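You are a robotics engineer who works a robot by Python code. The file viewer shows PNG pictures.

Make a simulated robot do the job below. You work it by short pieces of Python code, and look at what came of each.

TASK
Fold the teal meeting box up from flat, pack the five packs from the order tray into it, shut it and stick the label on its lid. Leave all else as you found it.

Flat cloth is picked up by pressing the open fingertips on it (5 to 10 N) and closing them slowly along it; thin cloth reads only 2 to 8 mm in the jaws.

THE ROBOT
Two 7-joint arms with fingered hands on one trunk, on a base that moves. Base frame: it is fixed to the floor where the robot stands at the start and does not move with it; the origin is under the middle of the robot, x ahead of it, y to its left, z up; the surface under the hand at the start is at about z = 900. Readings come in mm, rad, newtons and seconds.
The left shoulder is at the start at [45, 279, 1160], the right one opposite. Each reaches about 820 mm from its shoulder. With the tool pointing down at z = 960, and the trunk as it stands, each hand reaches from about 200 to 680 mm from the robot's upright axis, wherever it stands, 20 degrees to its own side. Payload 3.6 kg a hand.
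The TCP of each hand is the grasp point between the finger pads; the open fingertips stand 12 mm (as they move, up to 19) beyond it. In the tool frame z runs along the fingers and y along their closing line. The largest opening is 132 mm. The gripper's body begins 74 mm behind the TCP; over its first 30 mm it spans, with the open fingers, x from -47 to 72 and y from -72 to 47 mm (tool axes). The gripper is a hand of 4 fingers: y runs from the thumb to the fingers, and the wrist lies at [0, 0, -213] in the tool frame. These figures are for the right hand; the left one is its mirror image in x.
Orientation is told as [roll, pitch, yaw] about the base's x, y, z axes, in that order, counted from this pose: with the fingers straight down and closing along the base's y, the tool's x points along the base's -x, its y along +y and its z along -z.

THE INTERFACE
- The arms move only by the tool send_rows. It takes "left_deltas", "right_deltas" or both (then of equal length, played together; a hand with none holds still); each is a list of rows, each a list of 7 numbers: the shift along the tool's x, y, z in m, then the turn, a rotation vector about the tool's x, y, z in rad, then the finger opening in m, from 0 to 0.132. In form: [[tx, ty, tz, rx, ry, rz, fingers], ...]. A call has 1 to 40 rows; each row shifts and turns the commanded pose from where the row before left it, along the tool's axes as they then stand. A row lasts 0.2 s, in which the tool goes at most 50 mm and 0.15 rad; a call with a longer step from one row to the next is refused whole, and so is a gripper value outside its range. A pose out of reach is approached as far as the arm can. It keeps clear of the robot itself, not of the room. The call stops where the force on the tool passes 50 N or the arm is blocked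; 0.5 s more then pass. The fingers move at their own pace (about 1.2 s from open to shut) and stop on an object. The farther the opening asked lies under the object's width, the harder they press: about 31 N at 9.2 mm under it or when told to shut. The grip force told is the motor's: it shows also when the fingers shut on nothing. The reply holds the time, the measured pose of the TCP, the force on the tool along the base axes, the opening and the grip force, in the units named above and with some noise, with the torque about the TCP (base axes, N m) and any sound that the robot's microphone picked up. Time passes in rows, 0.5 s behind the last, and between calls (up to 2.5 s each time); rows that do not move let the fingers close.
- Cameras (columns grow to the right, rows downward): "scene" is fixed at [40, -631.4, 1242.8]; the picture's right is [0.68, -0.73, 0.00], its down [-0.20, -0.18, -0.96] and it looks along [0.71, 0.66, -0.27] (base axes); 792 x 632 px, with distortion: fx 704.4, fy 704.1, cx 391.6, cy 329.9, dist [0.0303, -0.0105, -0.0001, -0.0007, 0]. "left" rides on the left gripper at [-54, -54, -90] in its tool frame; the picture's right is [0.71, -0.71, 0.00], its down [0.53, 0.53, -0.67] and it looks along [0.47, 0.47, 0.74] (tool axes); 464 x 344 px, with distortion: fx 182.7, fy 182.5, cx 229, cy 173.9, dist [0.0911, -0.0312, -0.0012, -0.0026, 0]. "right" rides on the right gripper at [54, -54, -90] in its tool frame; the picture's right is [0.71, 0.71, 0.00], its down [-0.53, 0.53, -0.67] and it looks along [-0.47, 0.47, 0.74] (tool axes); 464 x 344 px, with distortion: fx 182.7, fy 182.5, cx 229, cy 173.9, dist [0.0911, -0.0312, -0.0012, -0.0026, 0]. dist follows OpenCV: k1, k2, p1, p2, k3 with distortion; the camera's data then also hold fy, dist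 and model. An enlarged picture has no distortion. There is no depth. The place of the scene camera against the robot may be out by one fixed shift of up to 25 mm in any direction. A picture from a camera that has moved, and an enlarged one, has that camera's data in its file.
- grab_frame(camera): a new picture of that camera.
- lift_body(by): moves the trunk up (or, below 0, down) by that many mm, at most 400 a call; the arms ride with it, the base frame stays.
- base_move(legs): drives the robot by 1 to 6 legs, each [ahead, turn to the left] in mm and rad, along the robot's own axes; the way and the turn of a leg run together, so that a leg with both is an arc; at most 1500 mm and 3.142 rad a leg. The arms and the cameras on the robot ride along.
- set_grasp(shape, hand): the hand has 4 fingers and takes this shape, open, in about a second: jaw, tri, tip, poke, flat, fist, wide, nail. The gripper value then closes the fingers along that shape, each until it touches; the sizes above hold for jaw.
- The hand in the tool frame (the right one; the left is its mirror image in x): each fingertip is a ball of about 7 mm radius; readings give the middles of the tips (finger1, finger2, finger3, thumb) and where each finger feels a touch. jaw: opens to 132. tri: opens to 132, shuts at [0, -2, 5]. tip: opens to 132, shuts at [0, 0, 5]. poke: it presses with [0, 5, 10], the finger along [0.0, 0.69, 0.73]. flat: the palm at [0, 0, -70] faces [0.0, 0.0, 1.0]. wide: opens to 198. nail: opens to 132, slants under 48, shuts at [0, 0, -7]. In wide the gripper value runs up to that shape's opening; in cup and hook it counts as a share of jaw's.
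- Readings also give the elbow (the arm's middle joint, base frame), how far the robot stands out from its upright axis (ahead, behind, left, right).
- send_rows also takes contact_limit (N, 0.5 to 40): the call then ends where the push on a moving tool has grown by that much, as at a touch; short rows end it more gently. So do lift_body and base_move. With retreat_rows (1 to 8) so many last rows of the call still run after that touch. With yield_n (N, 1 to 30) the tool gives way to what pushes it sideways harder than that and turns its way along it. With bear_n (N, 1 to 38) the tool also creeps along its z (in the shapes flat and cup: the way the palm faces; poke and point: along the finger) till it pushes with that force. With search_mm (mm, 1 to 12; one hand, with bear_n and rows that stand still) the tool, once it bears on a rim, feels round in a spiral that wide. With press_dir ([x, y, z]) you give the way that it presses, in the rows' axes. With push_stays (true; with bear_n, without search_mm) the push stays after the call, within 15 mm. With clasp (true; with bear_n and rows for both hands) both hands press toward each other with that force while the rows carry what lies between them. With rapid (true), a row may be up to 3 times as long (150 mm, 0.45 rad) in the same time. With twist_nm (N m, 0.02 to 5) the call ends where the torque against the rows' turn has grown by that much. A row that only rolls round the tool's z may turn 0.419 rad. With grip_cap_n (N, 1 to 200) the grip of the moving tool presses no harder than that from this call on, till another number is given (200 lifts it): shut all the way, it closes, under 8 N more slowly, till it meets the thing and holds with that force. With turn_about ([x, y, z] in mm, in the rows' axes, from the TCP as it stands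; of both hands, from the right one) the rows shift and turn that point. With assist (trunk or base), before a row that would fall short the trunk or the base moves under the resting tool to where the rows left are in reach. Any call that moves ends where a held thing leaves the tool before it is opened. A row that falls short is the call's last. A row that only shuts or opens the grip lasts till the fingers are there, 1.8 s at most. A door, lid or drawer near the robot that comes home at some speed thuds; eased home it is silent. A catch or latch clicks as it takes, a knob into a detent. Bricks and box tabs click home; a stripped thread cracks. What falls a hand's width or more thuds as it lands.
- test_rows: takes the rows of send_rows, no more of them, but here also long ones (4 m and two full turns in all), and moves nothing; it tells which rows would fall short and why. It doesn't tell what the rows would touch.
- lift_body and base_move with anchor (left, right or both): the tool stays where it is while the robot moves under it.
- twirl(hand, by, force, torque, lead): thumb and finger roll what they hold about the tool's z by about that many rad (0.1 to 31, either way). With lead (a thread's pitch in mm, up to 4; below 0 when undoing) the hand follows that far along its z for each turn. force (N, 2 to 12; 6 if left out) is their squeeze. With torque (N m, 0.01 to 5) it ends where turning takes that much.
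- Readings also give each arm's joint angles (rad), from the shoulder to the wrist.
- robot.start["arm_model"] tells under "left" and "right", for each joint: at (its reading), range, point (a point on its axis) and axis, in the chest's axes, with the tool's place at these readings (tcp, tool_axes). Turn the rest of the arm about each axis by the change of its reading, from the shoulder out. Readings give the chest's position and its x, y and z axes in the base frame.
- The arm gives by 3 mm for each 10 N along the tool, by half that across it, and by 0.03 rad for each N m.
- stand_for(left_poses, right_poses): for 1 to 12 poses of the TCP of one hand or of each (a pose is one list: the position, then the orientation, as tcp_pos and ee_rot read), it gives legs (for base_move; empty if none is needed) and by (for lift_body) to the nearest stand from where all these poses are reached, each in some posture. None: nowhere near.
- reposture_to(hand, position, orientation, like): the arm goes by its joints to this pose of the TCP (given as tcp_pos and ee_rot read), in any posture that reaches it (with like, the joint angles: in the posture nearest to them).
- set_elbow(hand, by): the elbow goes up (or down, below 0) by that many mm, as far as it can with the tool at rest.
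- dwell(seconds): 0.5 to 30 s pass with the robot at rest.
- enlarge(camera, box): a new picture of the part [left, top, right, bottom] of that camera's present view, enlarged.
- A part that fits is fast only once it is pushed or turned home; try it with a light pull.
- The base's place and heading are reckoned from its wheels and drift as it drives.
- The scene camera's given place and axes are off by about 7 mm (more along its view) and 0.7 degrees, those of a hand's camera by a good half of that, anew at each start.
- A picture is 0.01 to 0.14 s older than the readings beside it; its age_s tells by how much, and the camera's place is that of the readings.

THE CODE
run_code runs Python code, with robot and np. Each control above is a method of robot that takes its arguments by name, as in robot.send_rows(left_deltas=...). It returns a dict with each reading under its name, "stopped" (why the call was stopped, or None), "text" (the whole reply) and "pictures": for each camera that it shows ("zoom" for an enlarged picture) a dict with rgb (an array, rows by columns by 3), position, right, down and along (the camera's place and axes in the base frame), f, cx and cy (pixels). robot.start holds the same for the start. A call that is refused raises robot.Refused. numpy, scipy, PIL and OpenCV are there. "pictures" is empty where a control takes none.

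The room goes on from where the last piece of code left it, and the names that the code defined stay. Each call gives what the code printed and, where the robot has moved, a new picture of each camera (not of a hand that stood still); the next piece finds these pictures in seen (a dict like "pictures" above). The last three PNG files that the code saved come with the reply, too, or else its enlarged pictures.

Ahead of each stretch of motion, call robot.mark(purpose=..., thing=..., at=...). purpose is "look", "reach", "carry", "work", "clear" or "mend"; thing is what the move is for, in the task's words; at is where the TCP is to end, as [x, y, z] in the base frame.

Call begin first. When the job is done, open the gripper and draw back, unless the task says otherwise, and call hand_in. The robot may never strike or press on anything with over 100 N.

Request:
begin()

```text
The code runs in /workdir/runs/start0.
time_s: 0.0
left_tcp_pos: [354.0, 270.0, 1051.7]
left_ee_rot: [0.001, 0.001, -0.001]
left_contact_force: [-0.1, -0.5, 0.1]
left_wrist_torque: [0.01, -0.02, 0.0]
left_grip_width: 132.0
left_grasp_force: 0.1
left_shape: jaw
left_fingertips: [[-73.1, -0.7, 5.3], [0.2, 73.2, 5.5], [72.3, -0.6, 4.9], [-0.1, -73.2, 5.6]]
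left_joint angles: [1.154, 1.18, -0.62, 2.192, -1.346, 1.93, -0.295]
left_elbow: [250.1, 516.1, 1159.0]
right_tcp_pos: [419.8, -8.3, 1123.8]
right_ee_rot: [0.001, 0.0, 0.001]
right_contact_force: [-0.6, 0.0, 0.0]
right_wrist_torque: [0.0, 0.01, 0.02]
right_grip_width: 132.0
right_grasp_force: 0.0
right_shape: jaw
right_fingertips: [[72.2, -0.2, 5.0], [0.0, 71.9, 4.0], [-72.1, 0.4, 4.8], [0.0, -73.2, 5.0]]
right_joint angles: [1.684, 0.38, -0.845, 1.454, 1.63, -2.011, -0.126]
right_elbow: [358.5, -263.1, 1214.2]
trunk travel left (down, up): [-425.0, 251.0]
robot x, y, heading: [1.0, 1.4, 0.002]
stands out: [499.0, 250.0, 588.0, 348.0]
chest position: [7.8, 0.4, 1148.7]
chest axes: [[0.9996, 0.0, -0.0295], [0.0, 1.0, 0.0], [0.0295, 0.0, 0.9996]]
at 0 s; pictures: scene, right, left
```

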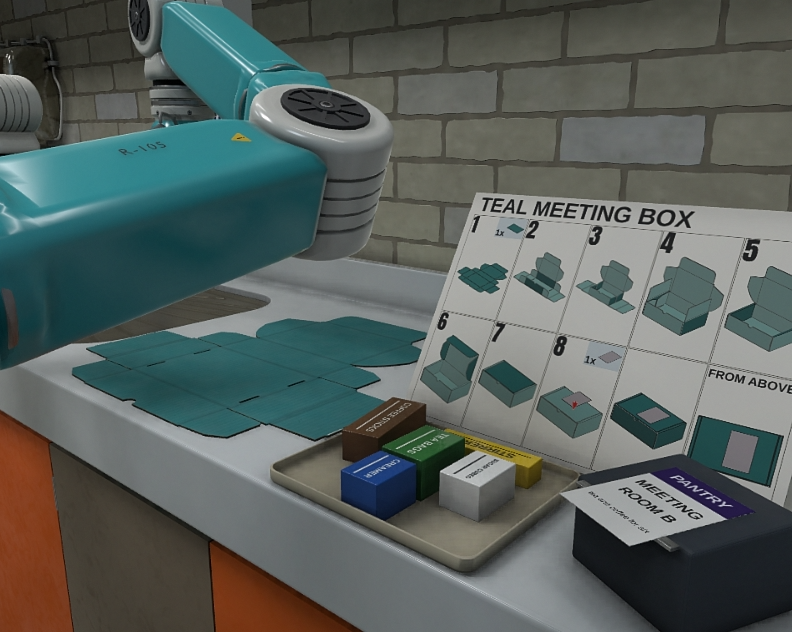

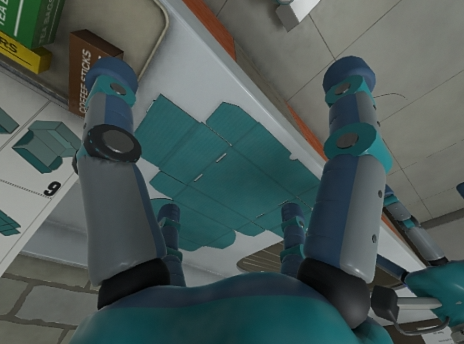

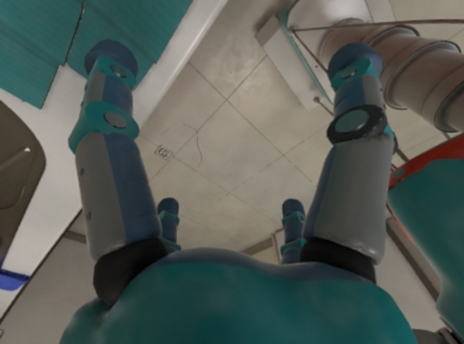

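```python
from PIL import Image
import cv2
print(robot.start.keys())
print(robot.start['text'])
r=robot.enlarge(camera='scene',box=[440,190,660,360]); Image.fromarray(r['pictures']['zoom']['rgb']).save('a.png'); print(r['pictures']['zoom']['rgb'].shape)
r=robot.enlarge(camera='scene',box=[610,200,792,380]); Image.fromarray(r['pictures']['zoom']['rgb']).save('b.png')
r=robot.enlarge(camera='scene',box=[400,300,620,470]); Image.fromarray(r['pictures']['zoom']['rgb']).save('c.png')
print(robot.start['arm_model'])
```

```text
dict_keys(['stopped', 'text', 'time_s', 'left_tcp_pos', 'left_ee_rot', 'left_contact_force', 'left_wrist_torque', 'left_grip_width', 'left_grasp_force', 'left_shape', 'left_fingertips', 'left_joint angles', 'left_elbow', 'right_tcp_pos', 'right_ee_rot', 'right_contact_force', 'right_wrist_torque', 'right_grip_width', 'right_grasp_force', 'right_shape', 'right_fingertips', 'right_joint angles', 'right_elbow', 'trunk travel left (down, up)', 'robot x, y, heading', 'stands out', 'chest position', 'chest axes', 'pictures', 'arm_model'])
time_s: 0.0
left_tcp_pos: [354.0, 270.0, 1051.7]
left_ee_rot: [0.001, 0.001, -0.001]
left_contact_force: [-0.1, -0.5, 0.1]
left_wrist_torque: [0.01, -0.02, 0.0]
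left_grip_width: 132.0
left_grasp_force: 0.1
left_shape: jaw
left_fingertips: [[-73.1, -0.7, 5.3], [0.2, 73.2, 5.5], [72.3, -0.6, 4.9], [-0.1, -73.2, 5.6]]
left_joint angles: [1.154, 1.18, -0.62, 2.192, -1.346, 1.93, -0.295]
left_elbow: [250.1, 516.1, 1159.0]
right_tcp_pos: [419.8, -8.3, 1123.8]
right_ee_rot: [0.001, 0.0, 0.001]
right_contact_force: [-0.6, 0.0, 0.0]
right_wrist_torque: [0.0, 0.01, 0.02]
right_grip_width: 132.0
right_grasp_force: 0.0
right_shape: jaw
right_fingertips: [[72.2, -0.2, 5.0], [0.0, 71.9, 4.0], [-72.1, 0.4, 4.8], [0.0, -73.2, 5.0]]
right_joint angles: [1.684, 0.38, -0.845, 1.454, 1.63, -2.011, -0.126]
right_elbow: [358.5, -263.1, 1214.2]
trunk travel left (down, up): [-425.0, 251.0]
robot x, y, heading: [1.0, 1.4, 0.002]
stands out: [499.0, 250.0, 588.0, 348.0]
chest position: [7.8, 0.4, 1148.7]
chest axes: [[0.9996, 0.0, -0.0295], [0.0, 1.0, 0.0], [0.0295, 0.0, 0.9996]]
(632, 792, 3)
{'left': {'at': [1.15454, 1.18019, -0.61942, 2.19196, -1.34565, 1.93068, -0.29461], 'range': [[-1.15192, 2.96706], [-0.40143, 2.56563], [-2.56563, 2.56563], [0.03491, 2.51327], [-2.86234, 2.86234], [-2.00713, 2.00713], [-3.00197, 3.00197]], 'point': [[18.9, 214.5, 1.5], [37.3, 279.0, 12.9], [91.8, 355.1, 11.3], [240.6, 517.4, 20.0], [291.0, 445.3, 60.0], [342.2, 269.9, 130.5], [343.8, 269.9, 75.5]], 'axis': [[0.0003, -0.9553, -0.2956], [0.4036, -0.2703, 0.8741], [-0.5826, -0.8126, 0.0177], [0.3401, -0.2635, -0.9027], [-0.2613, 0.8956, -0.3599], [0.9565, 0.2904, 0.0282], [-0.0294, -0.0002, 0.9996]], 'slides': [False, False, False, False, False, False, False], 'tcp': [348.4, 269.9, -82.3], 'tool_axes': [[-0.9996, -0.0001, -0.0294], [-0.0001, 1.0, 0.0002], [0.0294, 0.0002, -0.9996]]}, 'right': {'at': [1.68494, 0.38083, -0.84509, 1.45316, 1.63031, -2.01062, -0.12566],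 'range': [[-1.15192, 2.96706], [-0.40143, 2.56563], [-2.56563, 2.56563], [0.03491, 2.51327], [-2.86234, 2.86234], [-2.00713, 2.00713], [-3.00197, 3.00197]], 'point': [[18.9, -214.6, 1.5], [38.9, -276.0, 22.9], [131.5, -280.1, 35.4], [347.3, -263.2, 76.6], [385.3, -184.8, 118.6], [405.0, -9.0, 202.6], [406.6, -9.0, 147.6]], 'axis': [[-0.0003, -0.9554, 0.2955], [0.1148, -0.2936, -0.949], [0.9901, -0.0436, 0.1333], [-0.1394, -0.4142, 0.8995], [0.1004, 0.8977, 0.4289], [0.9917, -0.1252, 0.0298], [0.03, -0.0001, -0.9996]], 'slides': [False, False, False, False, False, False, False], 'tcp': [411.4, -9.0, -10.2], 'tool_axes': [[-0.9996, -0.0001, -0.03], [-0.0001, 1.0, -0.0001], [0.03, -0.0001, -0.9996]]}}
at 0 s; pictures: a.png, b.png, c.png
```

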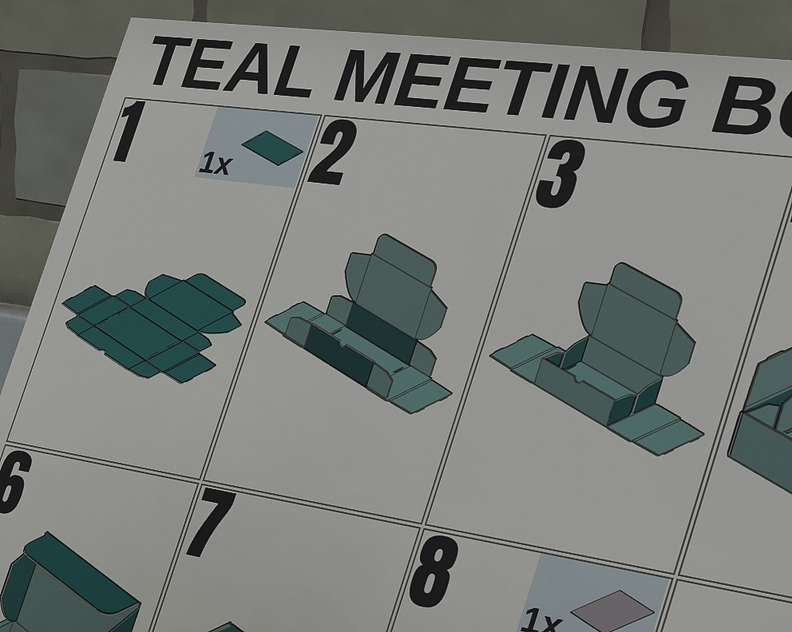

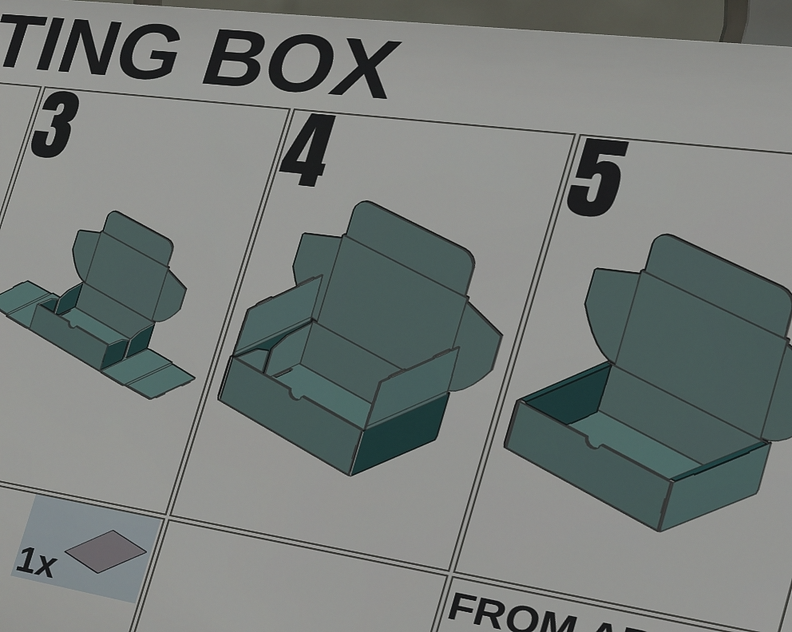

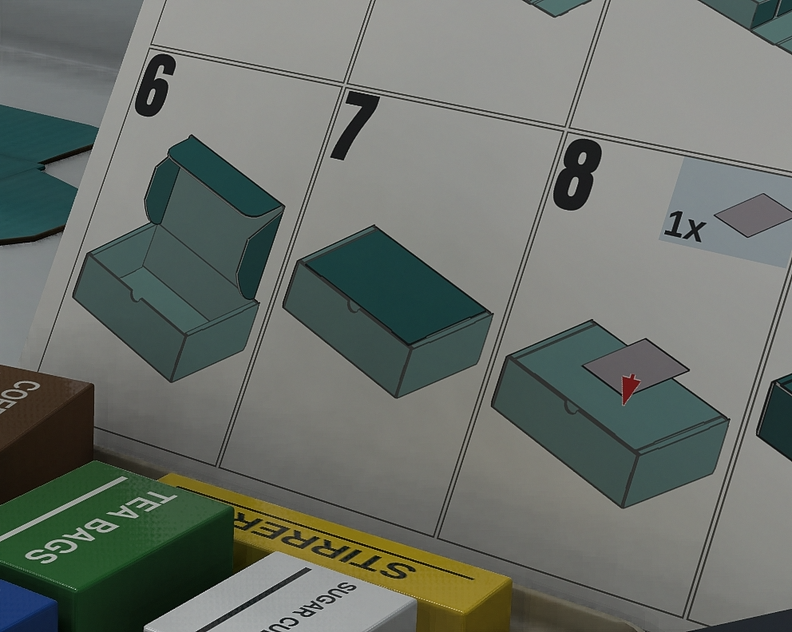

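```python
def zoom(cam,box,name):
    r=robot.enlarge(camera=cam,box=box); p=r['pictures']['zoom']; Image.fromarray(p['rgb']).save(name); return p
z1=zoom('scene',[590,340,792,520],'a.png')
z2=zoom('scene',[60,280,280,450],'b.png')
z3=zoom('scene',[240,280,460,450],'c.png')
print({k:v for k,v in z2.items() if k!='rgb'})
for c in ['scene','left','right']:
    print({k:v for k,v in robot.start['pictures'][c].items() if k!='rgb'})
```

```text
{'position': array([  40. , -631.4, 1242.8]), 'right': array([ 0.6805, -0.7327,  0.    ]), 'down': array([-0.1956, -0.1816, -0.9637]), 'along': array([ 0.7062,  0.6558, -0.2669]), 'f': 2561.3, 'cx': 1197.0, 'cy': 188.6, 'age_s': 0.019}
{'position': array([  40. , -631.4, 1242.8]), 'right': array([ 0.6805, -0.7327,  0.    ]), 'down': array([-0.1956, -0.1816, -0.9637]), 'along': array([ 0.7062,  0.6558, -0.2669]), 'f': 704.4, 'cx': 391.6, 'cy': 329.9, 'fy': 704.1, 'dist': array([ 0.0303, -0.0105, -0.0001, -0.0007,  0.    ]), 'model': 'radial', 'age_s': 0.019}
{'position': array([ 407.6,  217.2, 1144.5]), 'right': array([-7.067e-01, -7.076e-01,  5.000e-04]), 'down': array([-0.5257,  0.5255,  0.6689]), 'along': array([-0.4735,  0.4725, -0.7433]), 'f': 182.7, 'cx': 229.0, 'cy': 173.9, 'fy': 182.5, 'dist': array([ 0.0911, -0.0312, -0.0012, -0.0026,  0.    ]), 'model': 'radial', 'age_s': 0.042}
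{'position': array([ 365.5,  -61.6, 1214.5]), 'right': array([-7.080e-01,  7.063e-01, -3.000e-04]), 'down': array([0.5255, 0.5271, 0.668 ]), 'along': array([ 0.4719,  0.4727, -0.7442]), 'f': 182.7, 'cx': 229.0, 'cy': 173.9, 'fy': 182.5, 'dist': array([ 0.0911, -0.0312, -0.0012, -0.0026,  0.    ]), 'model': 'radial', 'age_s': 0.038}
at 0 s; pictures: a.png, b.png, c.png
```

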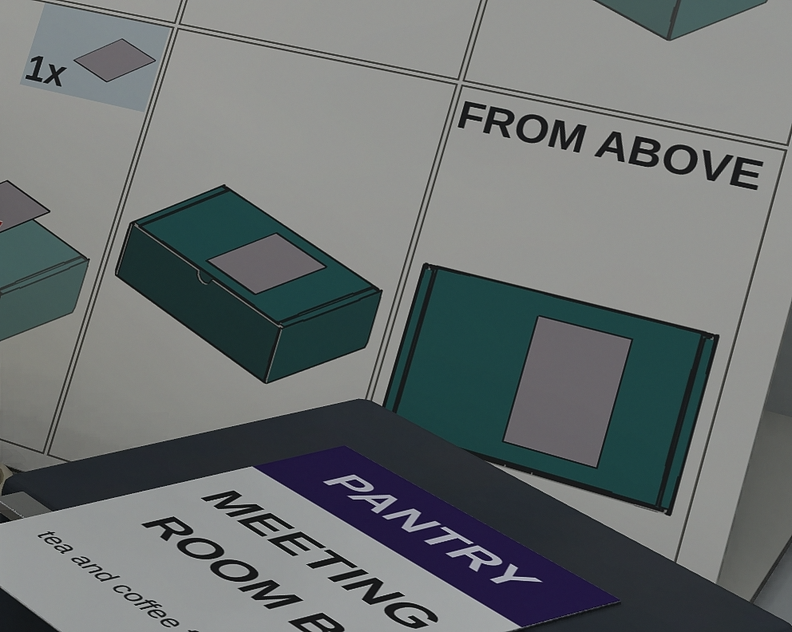

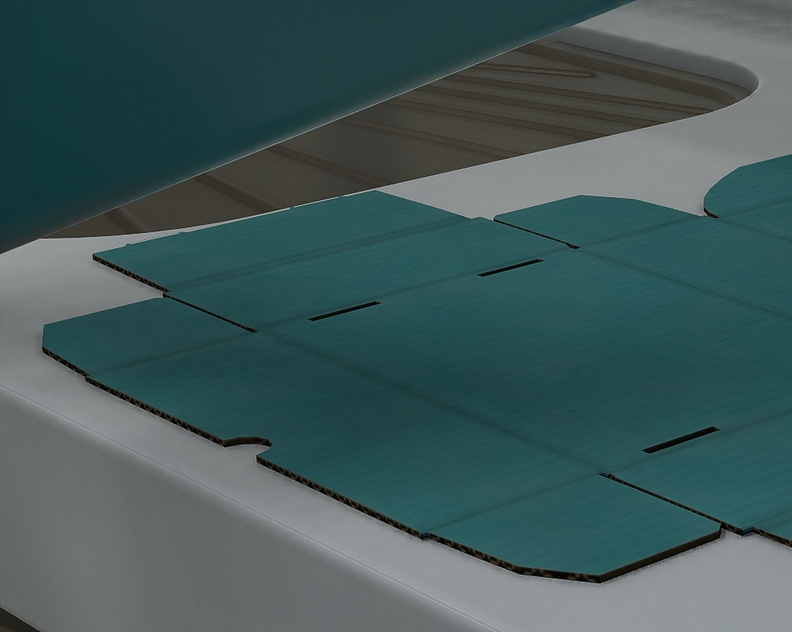

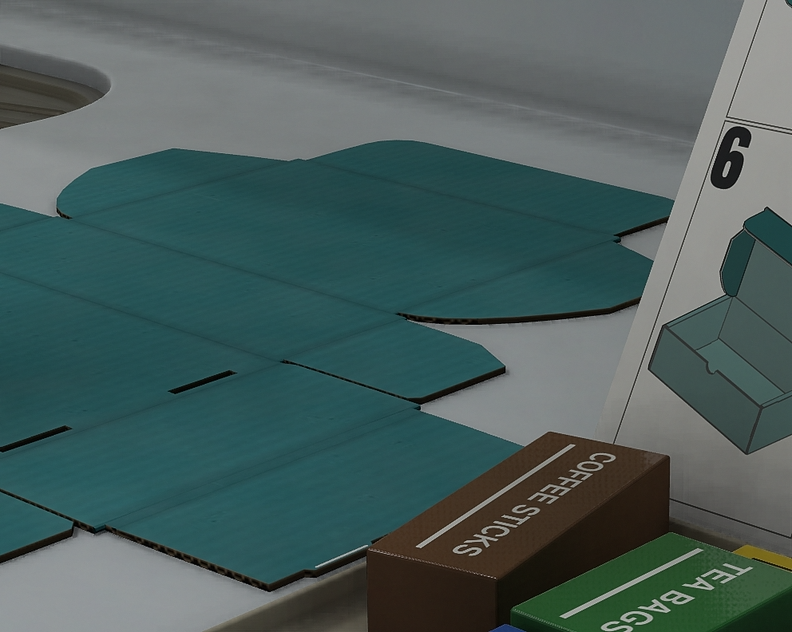

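```python
from scipy.spatial.transform import Rotation as Rot
np.set_printoptions(precision=1,suppress=True)
def proj(p,P):
    P=np.asarray(P,float); d=P-p['position']
    x=d@p['right']; y=d@p['down']; z=d@p['along']
    z=np.where(z>1e-6,z,1e-6)
    x=x/z;y=y/z
    if 'dist' in p and p['dist'] is not None:
        k1,k2,p1,p2,k3=p['dist']; r2=x*x+y*y
        r2c=np.minimum(r2,3.2)
        f=1+k1*r2c+k2*r2c**2+k3*r2c**3
        x,y=x*f+2*p1*x*y+p2*(r2c+2*x*x), y*f+p1*(r2c+2*y*y)+2*p2*x*y
    return np.stack([p['cx']+p['f']*x,p['cy']+p.get('fy',p['f'])*y],-1)
def ray(p,uv):
    if 'dist' in p and p['dist'] is not None:
        K=np.array([[p['f'],0,p['cx']],[0,p.get('fy',p['f']),p['cy']],[0,0,1]])
        xy=cv2.undistortPointsIter(np.array([[uv]],float),K,np.array(p['dist'],float),None,None,(cv2.TERM_CRITERIA_COUNT|cv2.TERM_CRITERIA_EPS,100,1e-9))[0,0]
    else: xy=((uv[0]-p['cx'])/p['f'],(uv[1]-p['cy'])/p['f'])
    d=p['right']*xy[0]+p['down']*xy[1]+p['along']; return d/np.linalg.norm(d)
def hit(p,uv,z):
    d=ray(p,uv); return p['position']+d*(z-p['position'][2])/d[2]
def tri(obs):
    A=np.zeros((3,3));b=np.zeros(3)
    for p,uv in obs:
        d=ray(p,uv);M=np.eye(3)-np.outer(d,d);A+=M;b+=M@p['position']
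    X=np.linalg.solve(A,b)
    return X,[float(np.linalg.norm(np.cross(X-p['position'],ray(p,uv)))) for p,uv in obs]
def ortho(p,z,xr,yr,s=1.5,grid=50,name=None,gain=1.5):
    # picture: up=+x, left=+y
    xs=np.arange(xr[1],xr[0],-1/s); ys=np.arange(yr[1],yr[0],-1/s)
    X,Y=np.meshgrid(xs,ys,indexing='ij')
    uv=proj(p,np.stack([X,Y,np.full_like(X,z)],-1)).astype(np.float32)
    im=cv2.remap(p['rgb'],uv[...,0],uv[...,1],cv2.INTER_CUBIC)
    im=np.clip(im.astype(float)*gain,0,255).astype(np.uint8)
    if grid:
        ov=im.copy()
        for x in range(int(np.ceil(xr[0]/grid)*grid),xr[1],grid):
            v=int(round((xr[1]-x)*s)); cv2.line(ov,(0,v),(im.shape[1],v),(255,255,0),1); cv2.putText(im,str(x),(2,v-2),0,0.4,(255,0,0),1); cv2.putText(ov,str(x),(2,v-2),0,0.4,(255,0,0),1)
        for y in range(int(np.ceil(yr[0]/grid)*grid),yr[1],grid):
            u=int(round((yr[1]-y)*s)); cv2.line(ov,(u,0),(u,im.shape[0]),(255,255,0),1); cv2.putText(im,str(y),(u+2,12),0,0.4,(255,0,0),1); cv2.putText(ov,str(y),(u+2,12),0,0.4,(255,0,0),1)
        im=cv2.addWeighted(im,0.75,ov,0.25,0)
    if name: Image.fromarray(im).save(name)
    return im
S0=robot.start['pictures']
ortho(S0['scene'],903,(300,950),(-350,450),1.3,name='a.png')
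ortho(S0['right'],903,(300,950),(-350,450),1.3,name='b.png')
ortho(S0['left'],903,(300,950),(-350,450),1.3,name='c.png');
```

```text
at 0 s; pictures: a.png, b.png, c.png
```

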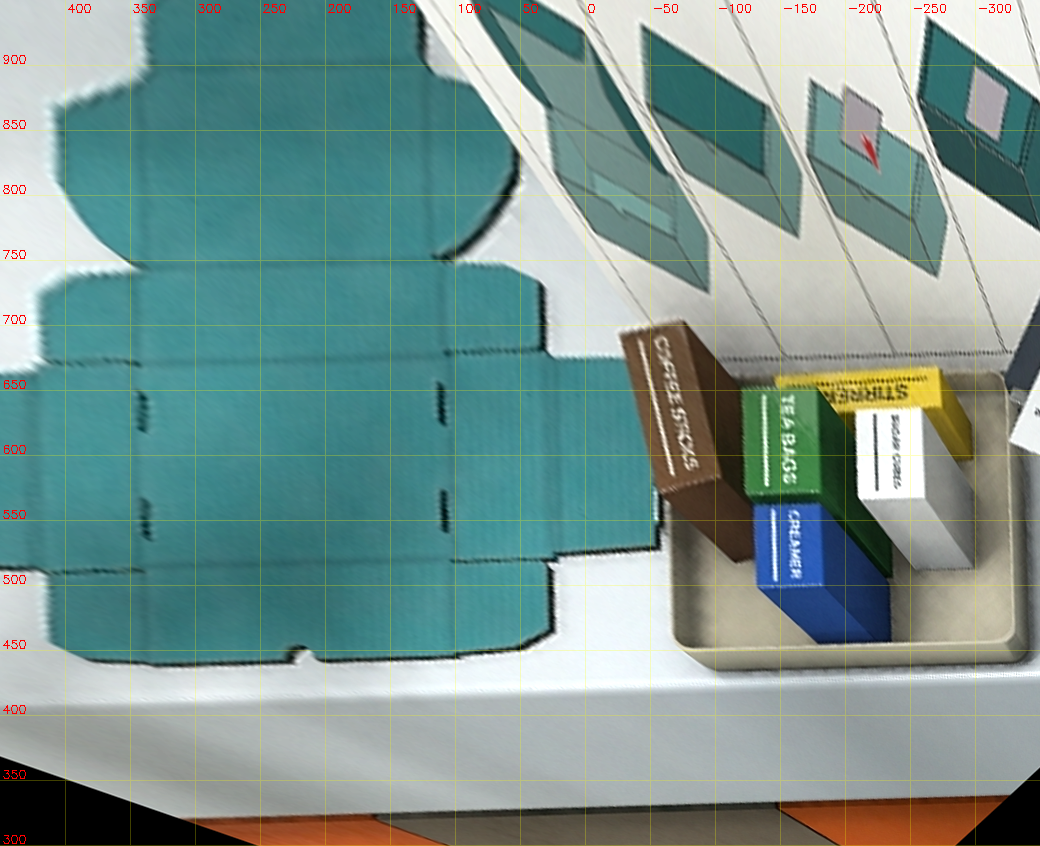

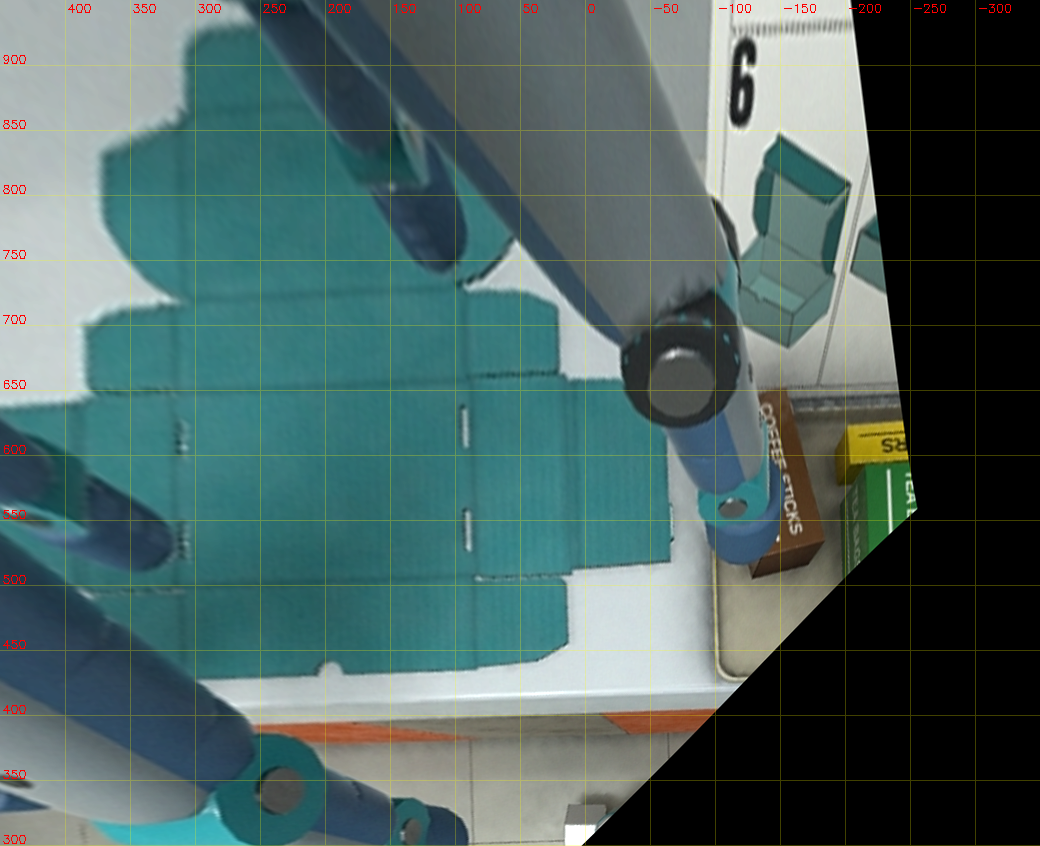

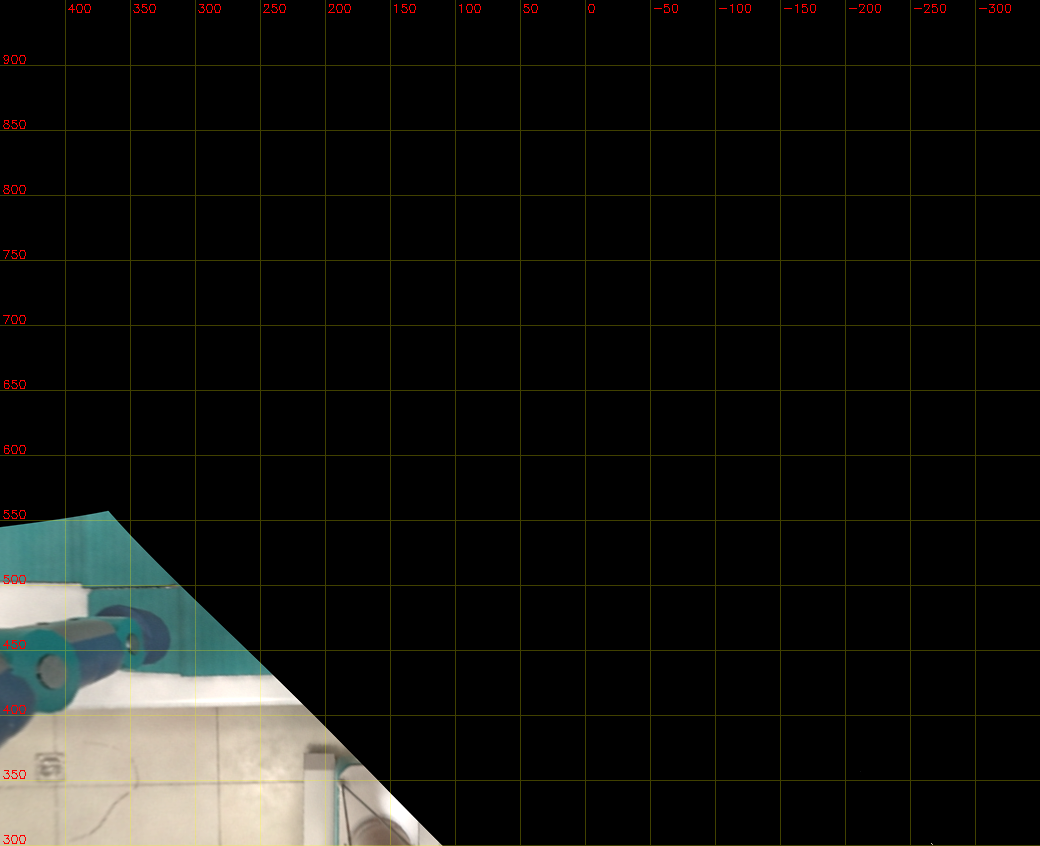

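```python
za=zoom('scene',[180,380,312,485],'a.png')
zb=zoom('scene',[60,320,192,425],'b.png')
zc=zoom('scene',[300,310,432,415],'c.png')
print([m for m in dir(robot) if not m.startswith('_')])
```

```text
['Refused', 'start']
at 0 s; pictures: a.png, b.png, c.png
```

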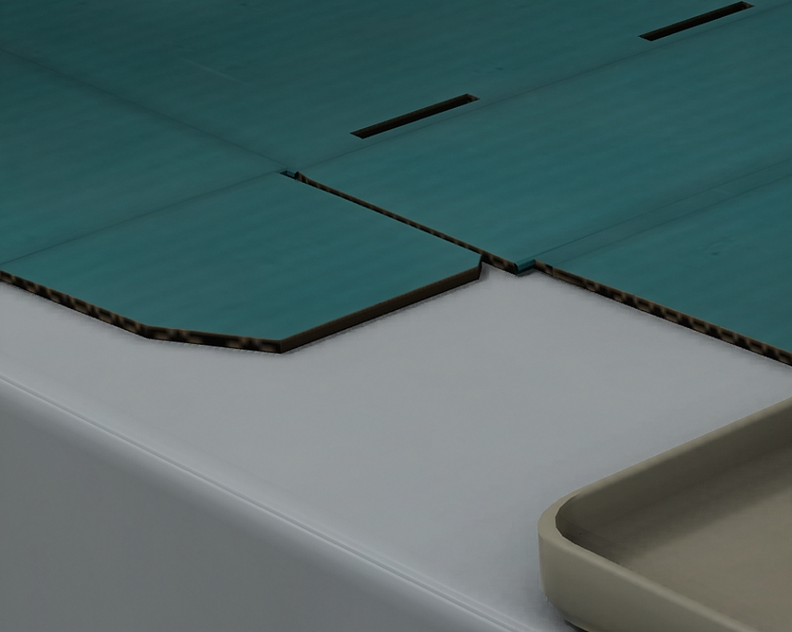

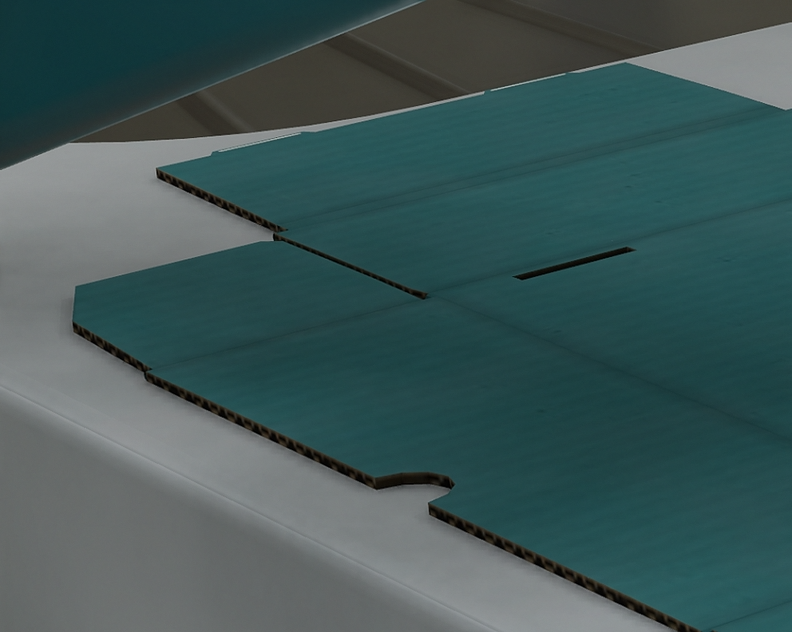

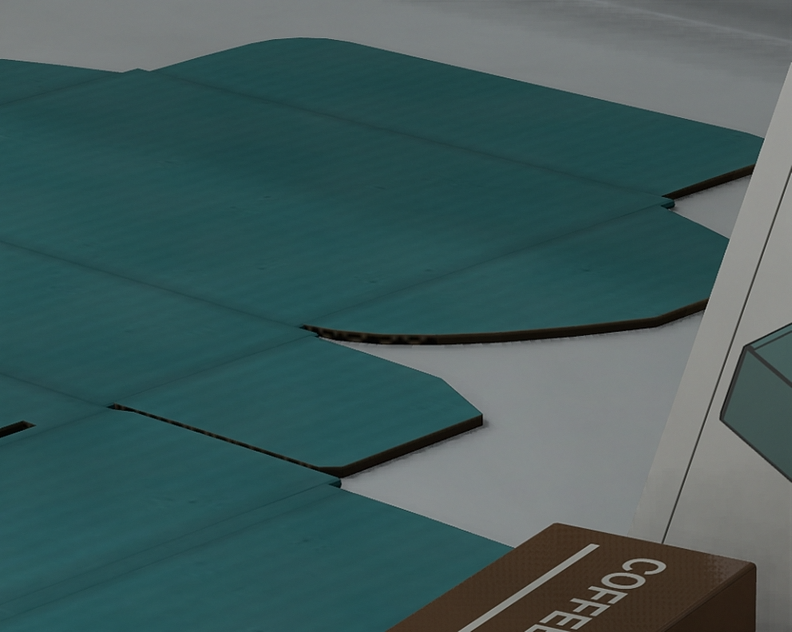

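```python
zr=zoom('right',[120,85,330,255],'zr.png')
print(zr['rgb'].shape,zr['f'])
ortho(zr,903,(400,950),(-100,480),1.8,name='a.png')
zs=zoom('scene',[60,280,440,450],'zs.png')
print(zs['rgb'].shape,zs['f'])
ortho(zs,903,(400,1000),(-100,530),1.7,name='b.png');
```

```text
(348, 464, 3) 380.5
(632, 792, 3) 1477.3
at 0 s; pictures: a.png, zs.png, b.png
```

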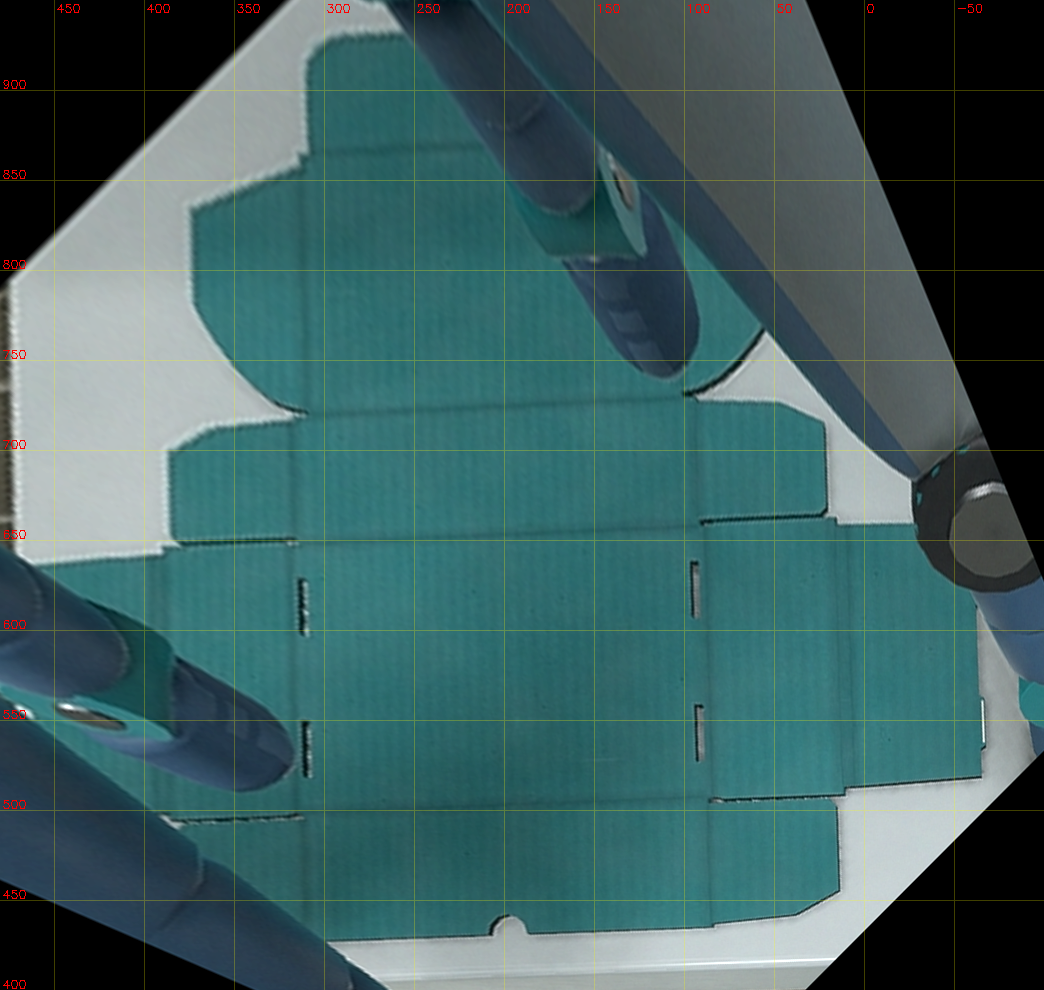

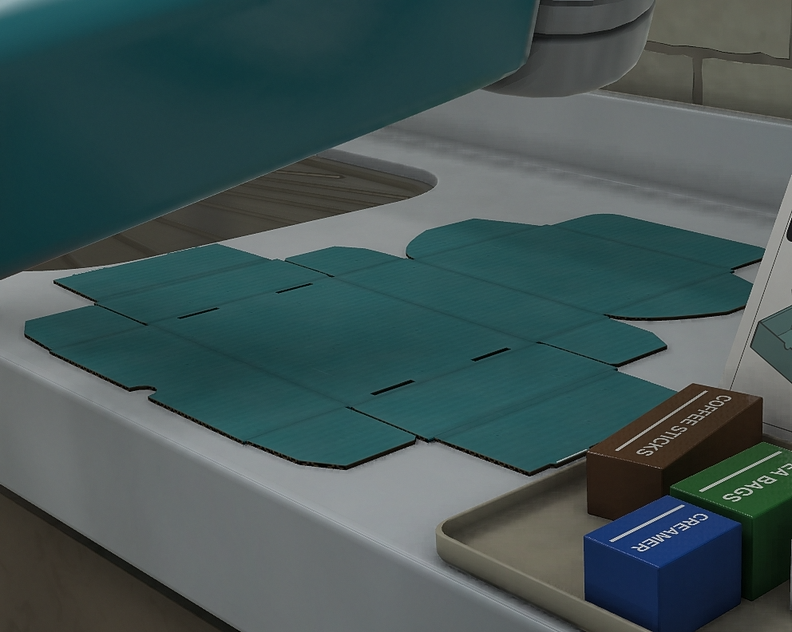

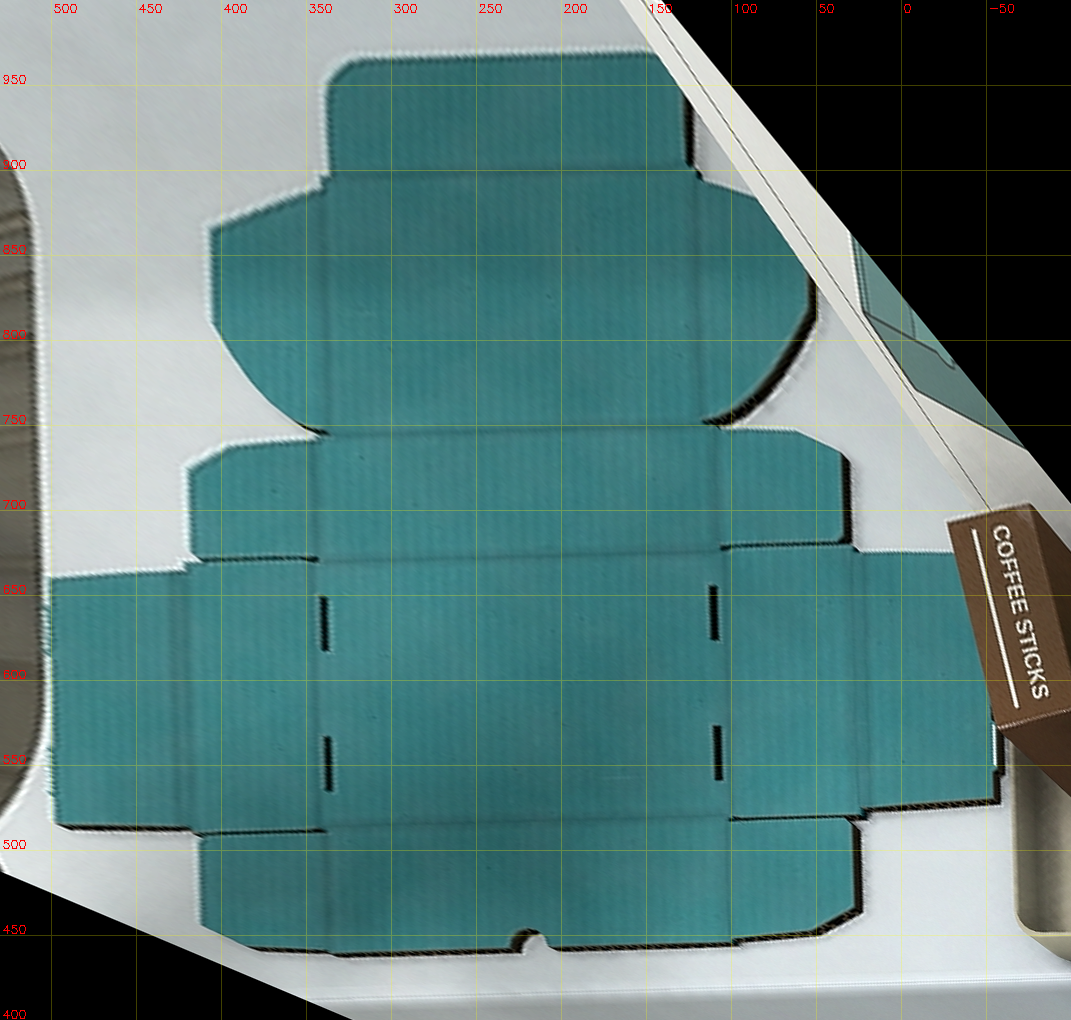

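```python
def up(p,k=2,name='a.png',g=1.3):
    im=cv2.resize(p['rgb'],None,fx=k,fy=k,interpolation=cv2.INTER_CUBIC); im=np.clip(im*float(g),0,255).astype(np.uint8); Image.fromarray(im).save(name); return im
up(S0['left'],2.2,'a.png'); up(S0['right'],2.2,'b.png')
p=robot.enlarge(camera='right',box=[60,40,200,180])['pictures']['zoom']; up(p,2,'c.png',1.6)
print(robot.stand_for(left_poses=[[578,260,915,0,0,0],[578,470,915,0,0,0],[430,200,915,0,0,0]],right_poses=[[578,140,915,0,0,0],[578,-70,915,0,0,0],[720,100,915,0,0,0]])['text'])
```

```text
legs: [[0.0, 0.785], [212.1, 0.0], [0.0, -0.785]]
by: 0.0
at 0 s; pictures: scene, a.png, b.png, c.png
```

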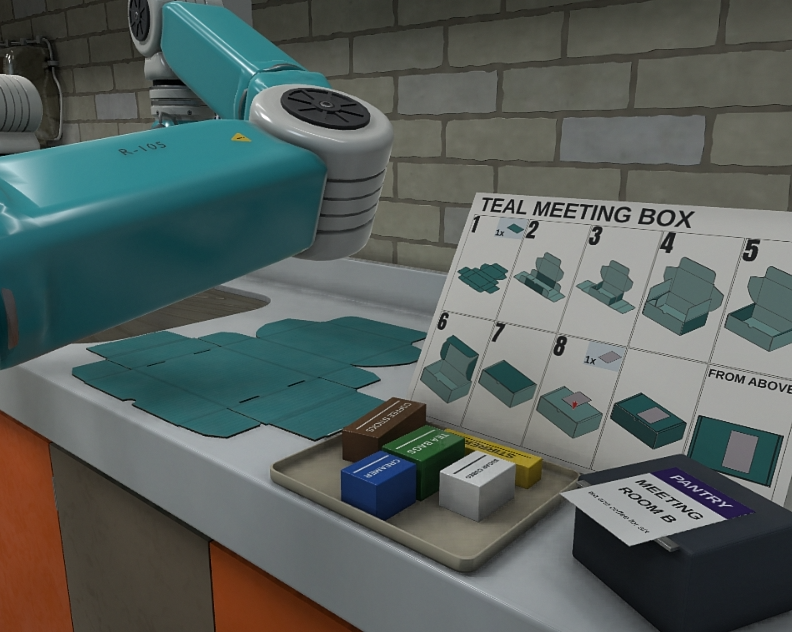

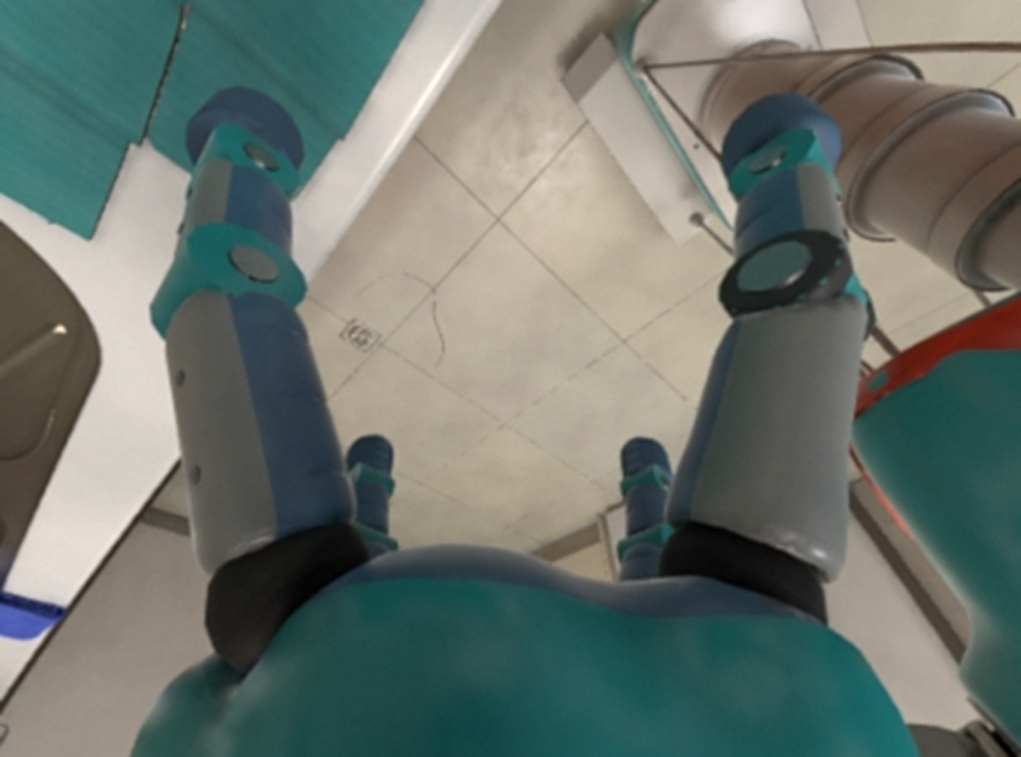

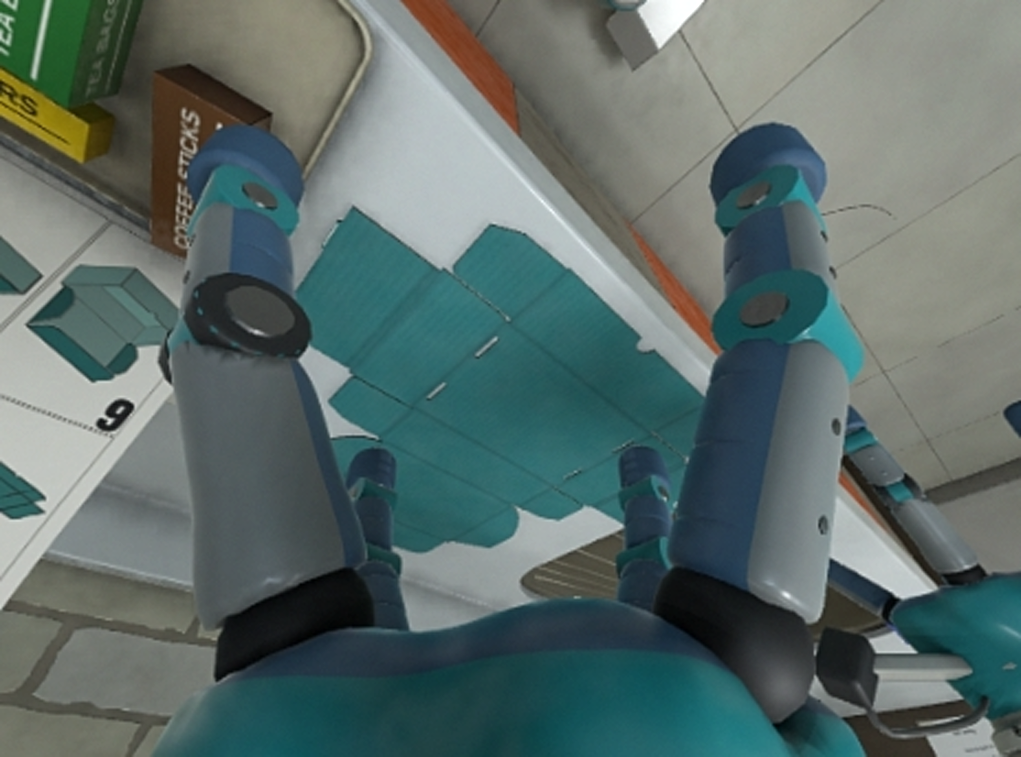

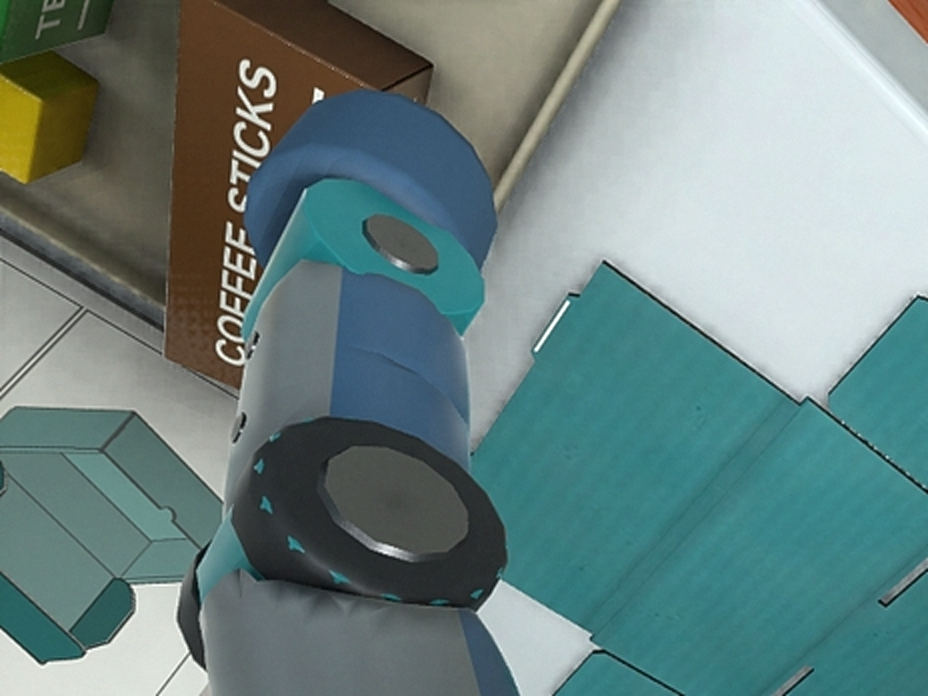

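```python
p1=robot.enlarge(camera='left',box=[230,0,464,175])['pictures']['zoom']; up(p1,2,'a.png',1.3)
p2=robot.enlarge(camera='right',box=[190,0,350,120])['pictures']['zoom']; up(p2,2,'b.png',1.3)
print(tri([(S0['left'],(563/2.2,80/2.2)),(S0['right'],(633/2.2,68/2.2))]))
for z in (50,100,150,200,250):
    print(z,[hit(S0['left'],np.array(uv)/2.2,z) for uv in [(563,80),(603,35),(680,243),(628,45),(660,0)]])
ortho(S0['left'],200,(-400,600),(-300,700),0.9,name='c.png',grid=100,gain=1.2);
```

```text
(array([237.9, 209.8,  75.5]), [0.41764882498725536, 0.41764882498714573])
50 [array([234.3, 209.6,  50. ]), array([231.5, 109.3,  50. ]), array([-267.5,  206.3,   50. ]), array([183. ,  82.5,  50. ]), array([194.4,   4.4,  50. ])]
100 [array([242.2, 209.9, 100. ]), array([239.6, 114.3, 100. ]), array([-236.7,  206.8,  100. ]), array([193.3,  88.7, 100. ]), array([204.1,  14.1, 100. ])]
150 [array([250.1, 210.3, 150. ]), array([247.6, 119.2, 150. ]), array([-205.8,  207.3,  150. ]), array([203.5,  94.8, 150. ]), array([213.9,  23.8, 150. ])]
200 [array([258. , 210.6, 200. ]), array([255.7, 124.1, 200. ]), array([-175. ,  207.8,  200. ]), array([213.8, 101. , 200. ]), array([223.6,  33.5, 200. ])]
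250 [array([266., 211., 250.]), array([263.7, 129.1, 250. ]), array([-144.1,  208.3,  250. ]), array([224.1, 107.1, 250. ]), array([233.4,  43.3, 250. ])]
at 0 s; pictures: a.png, b.png, c.png
```

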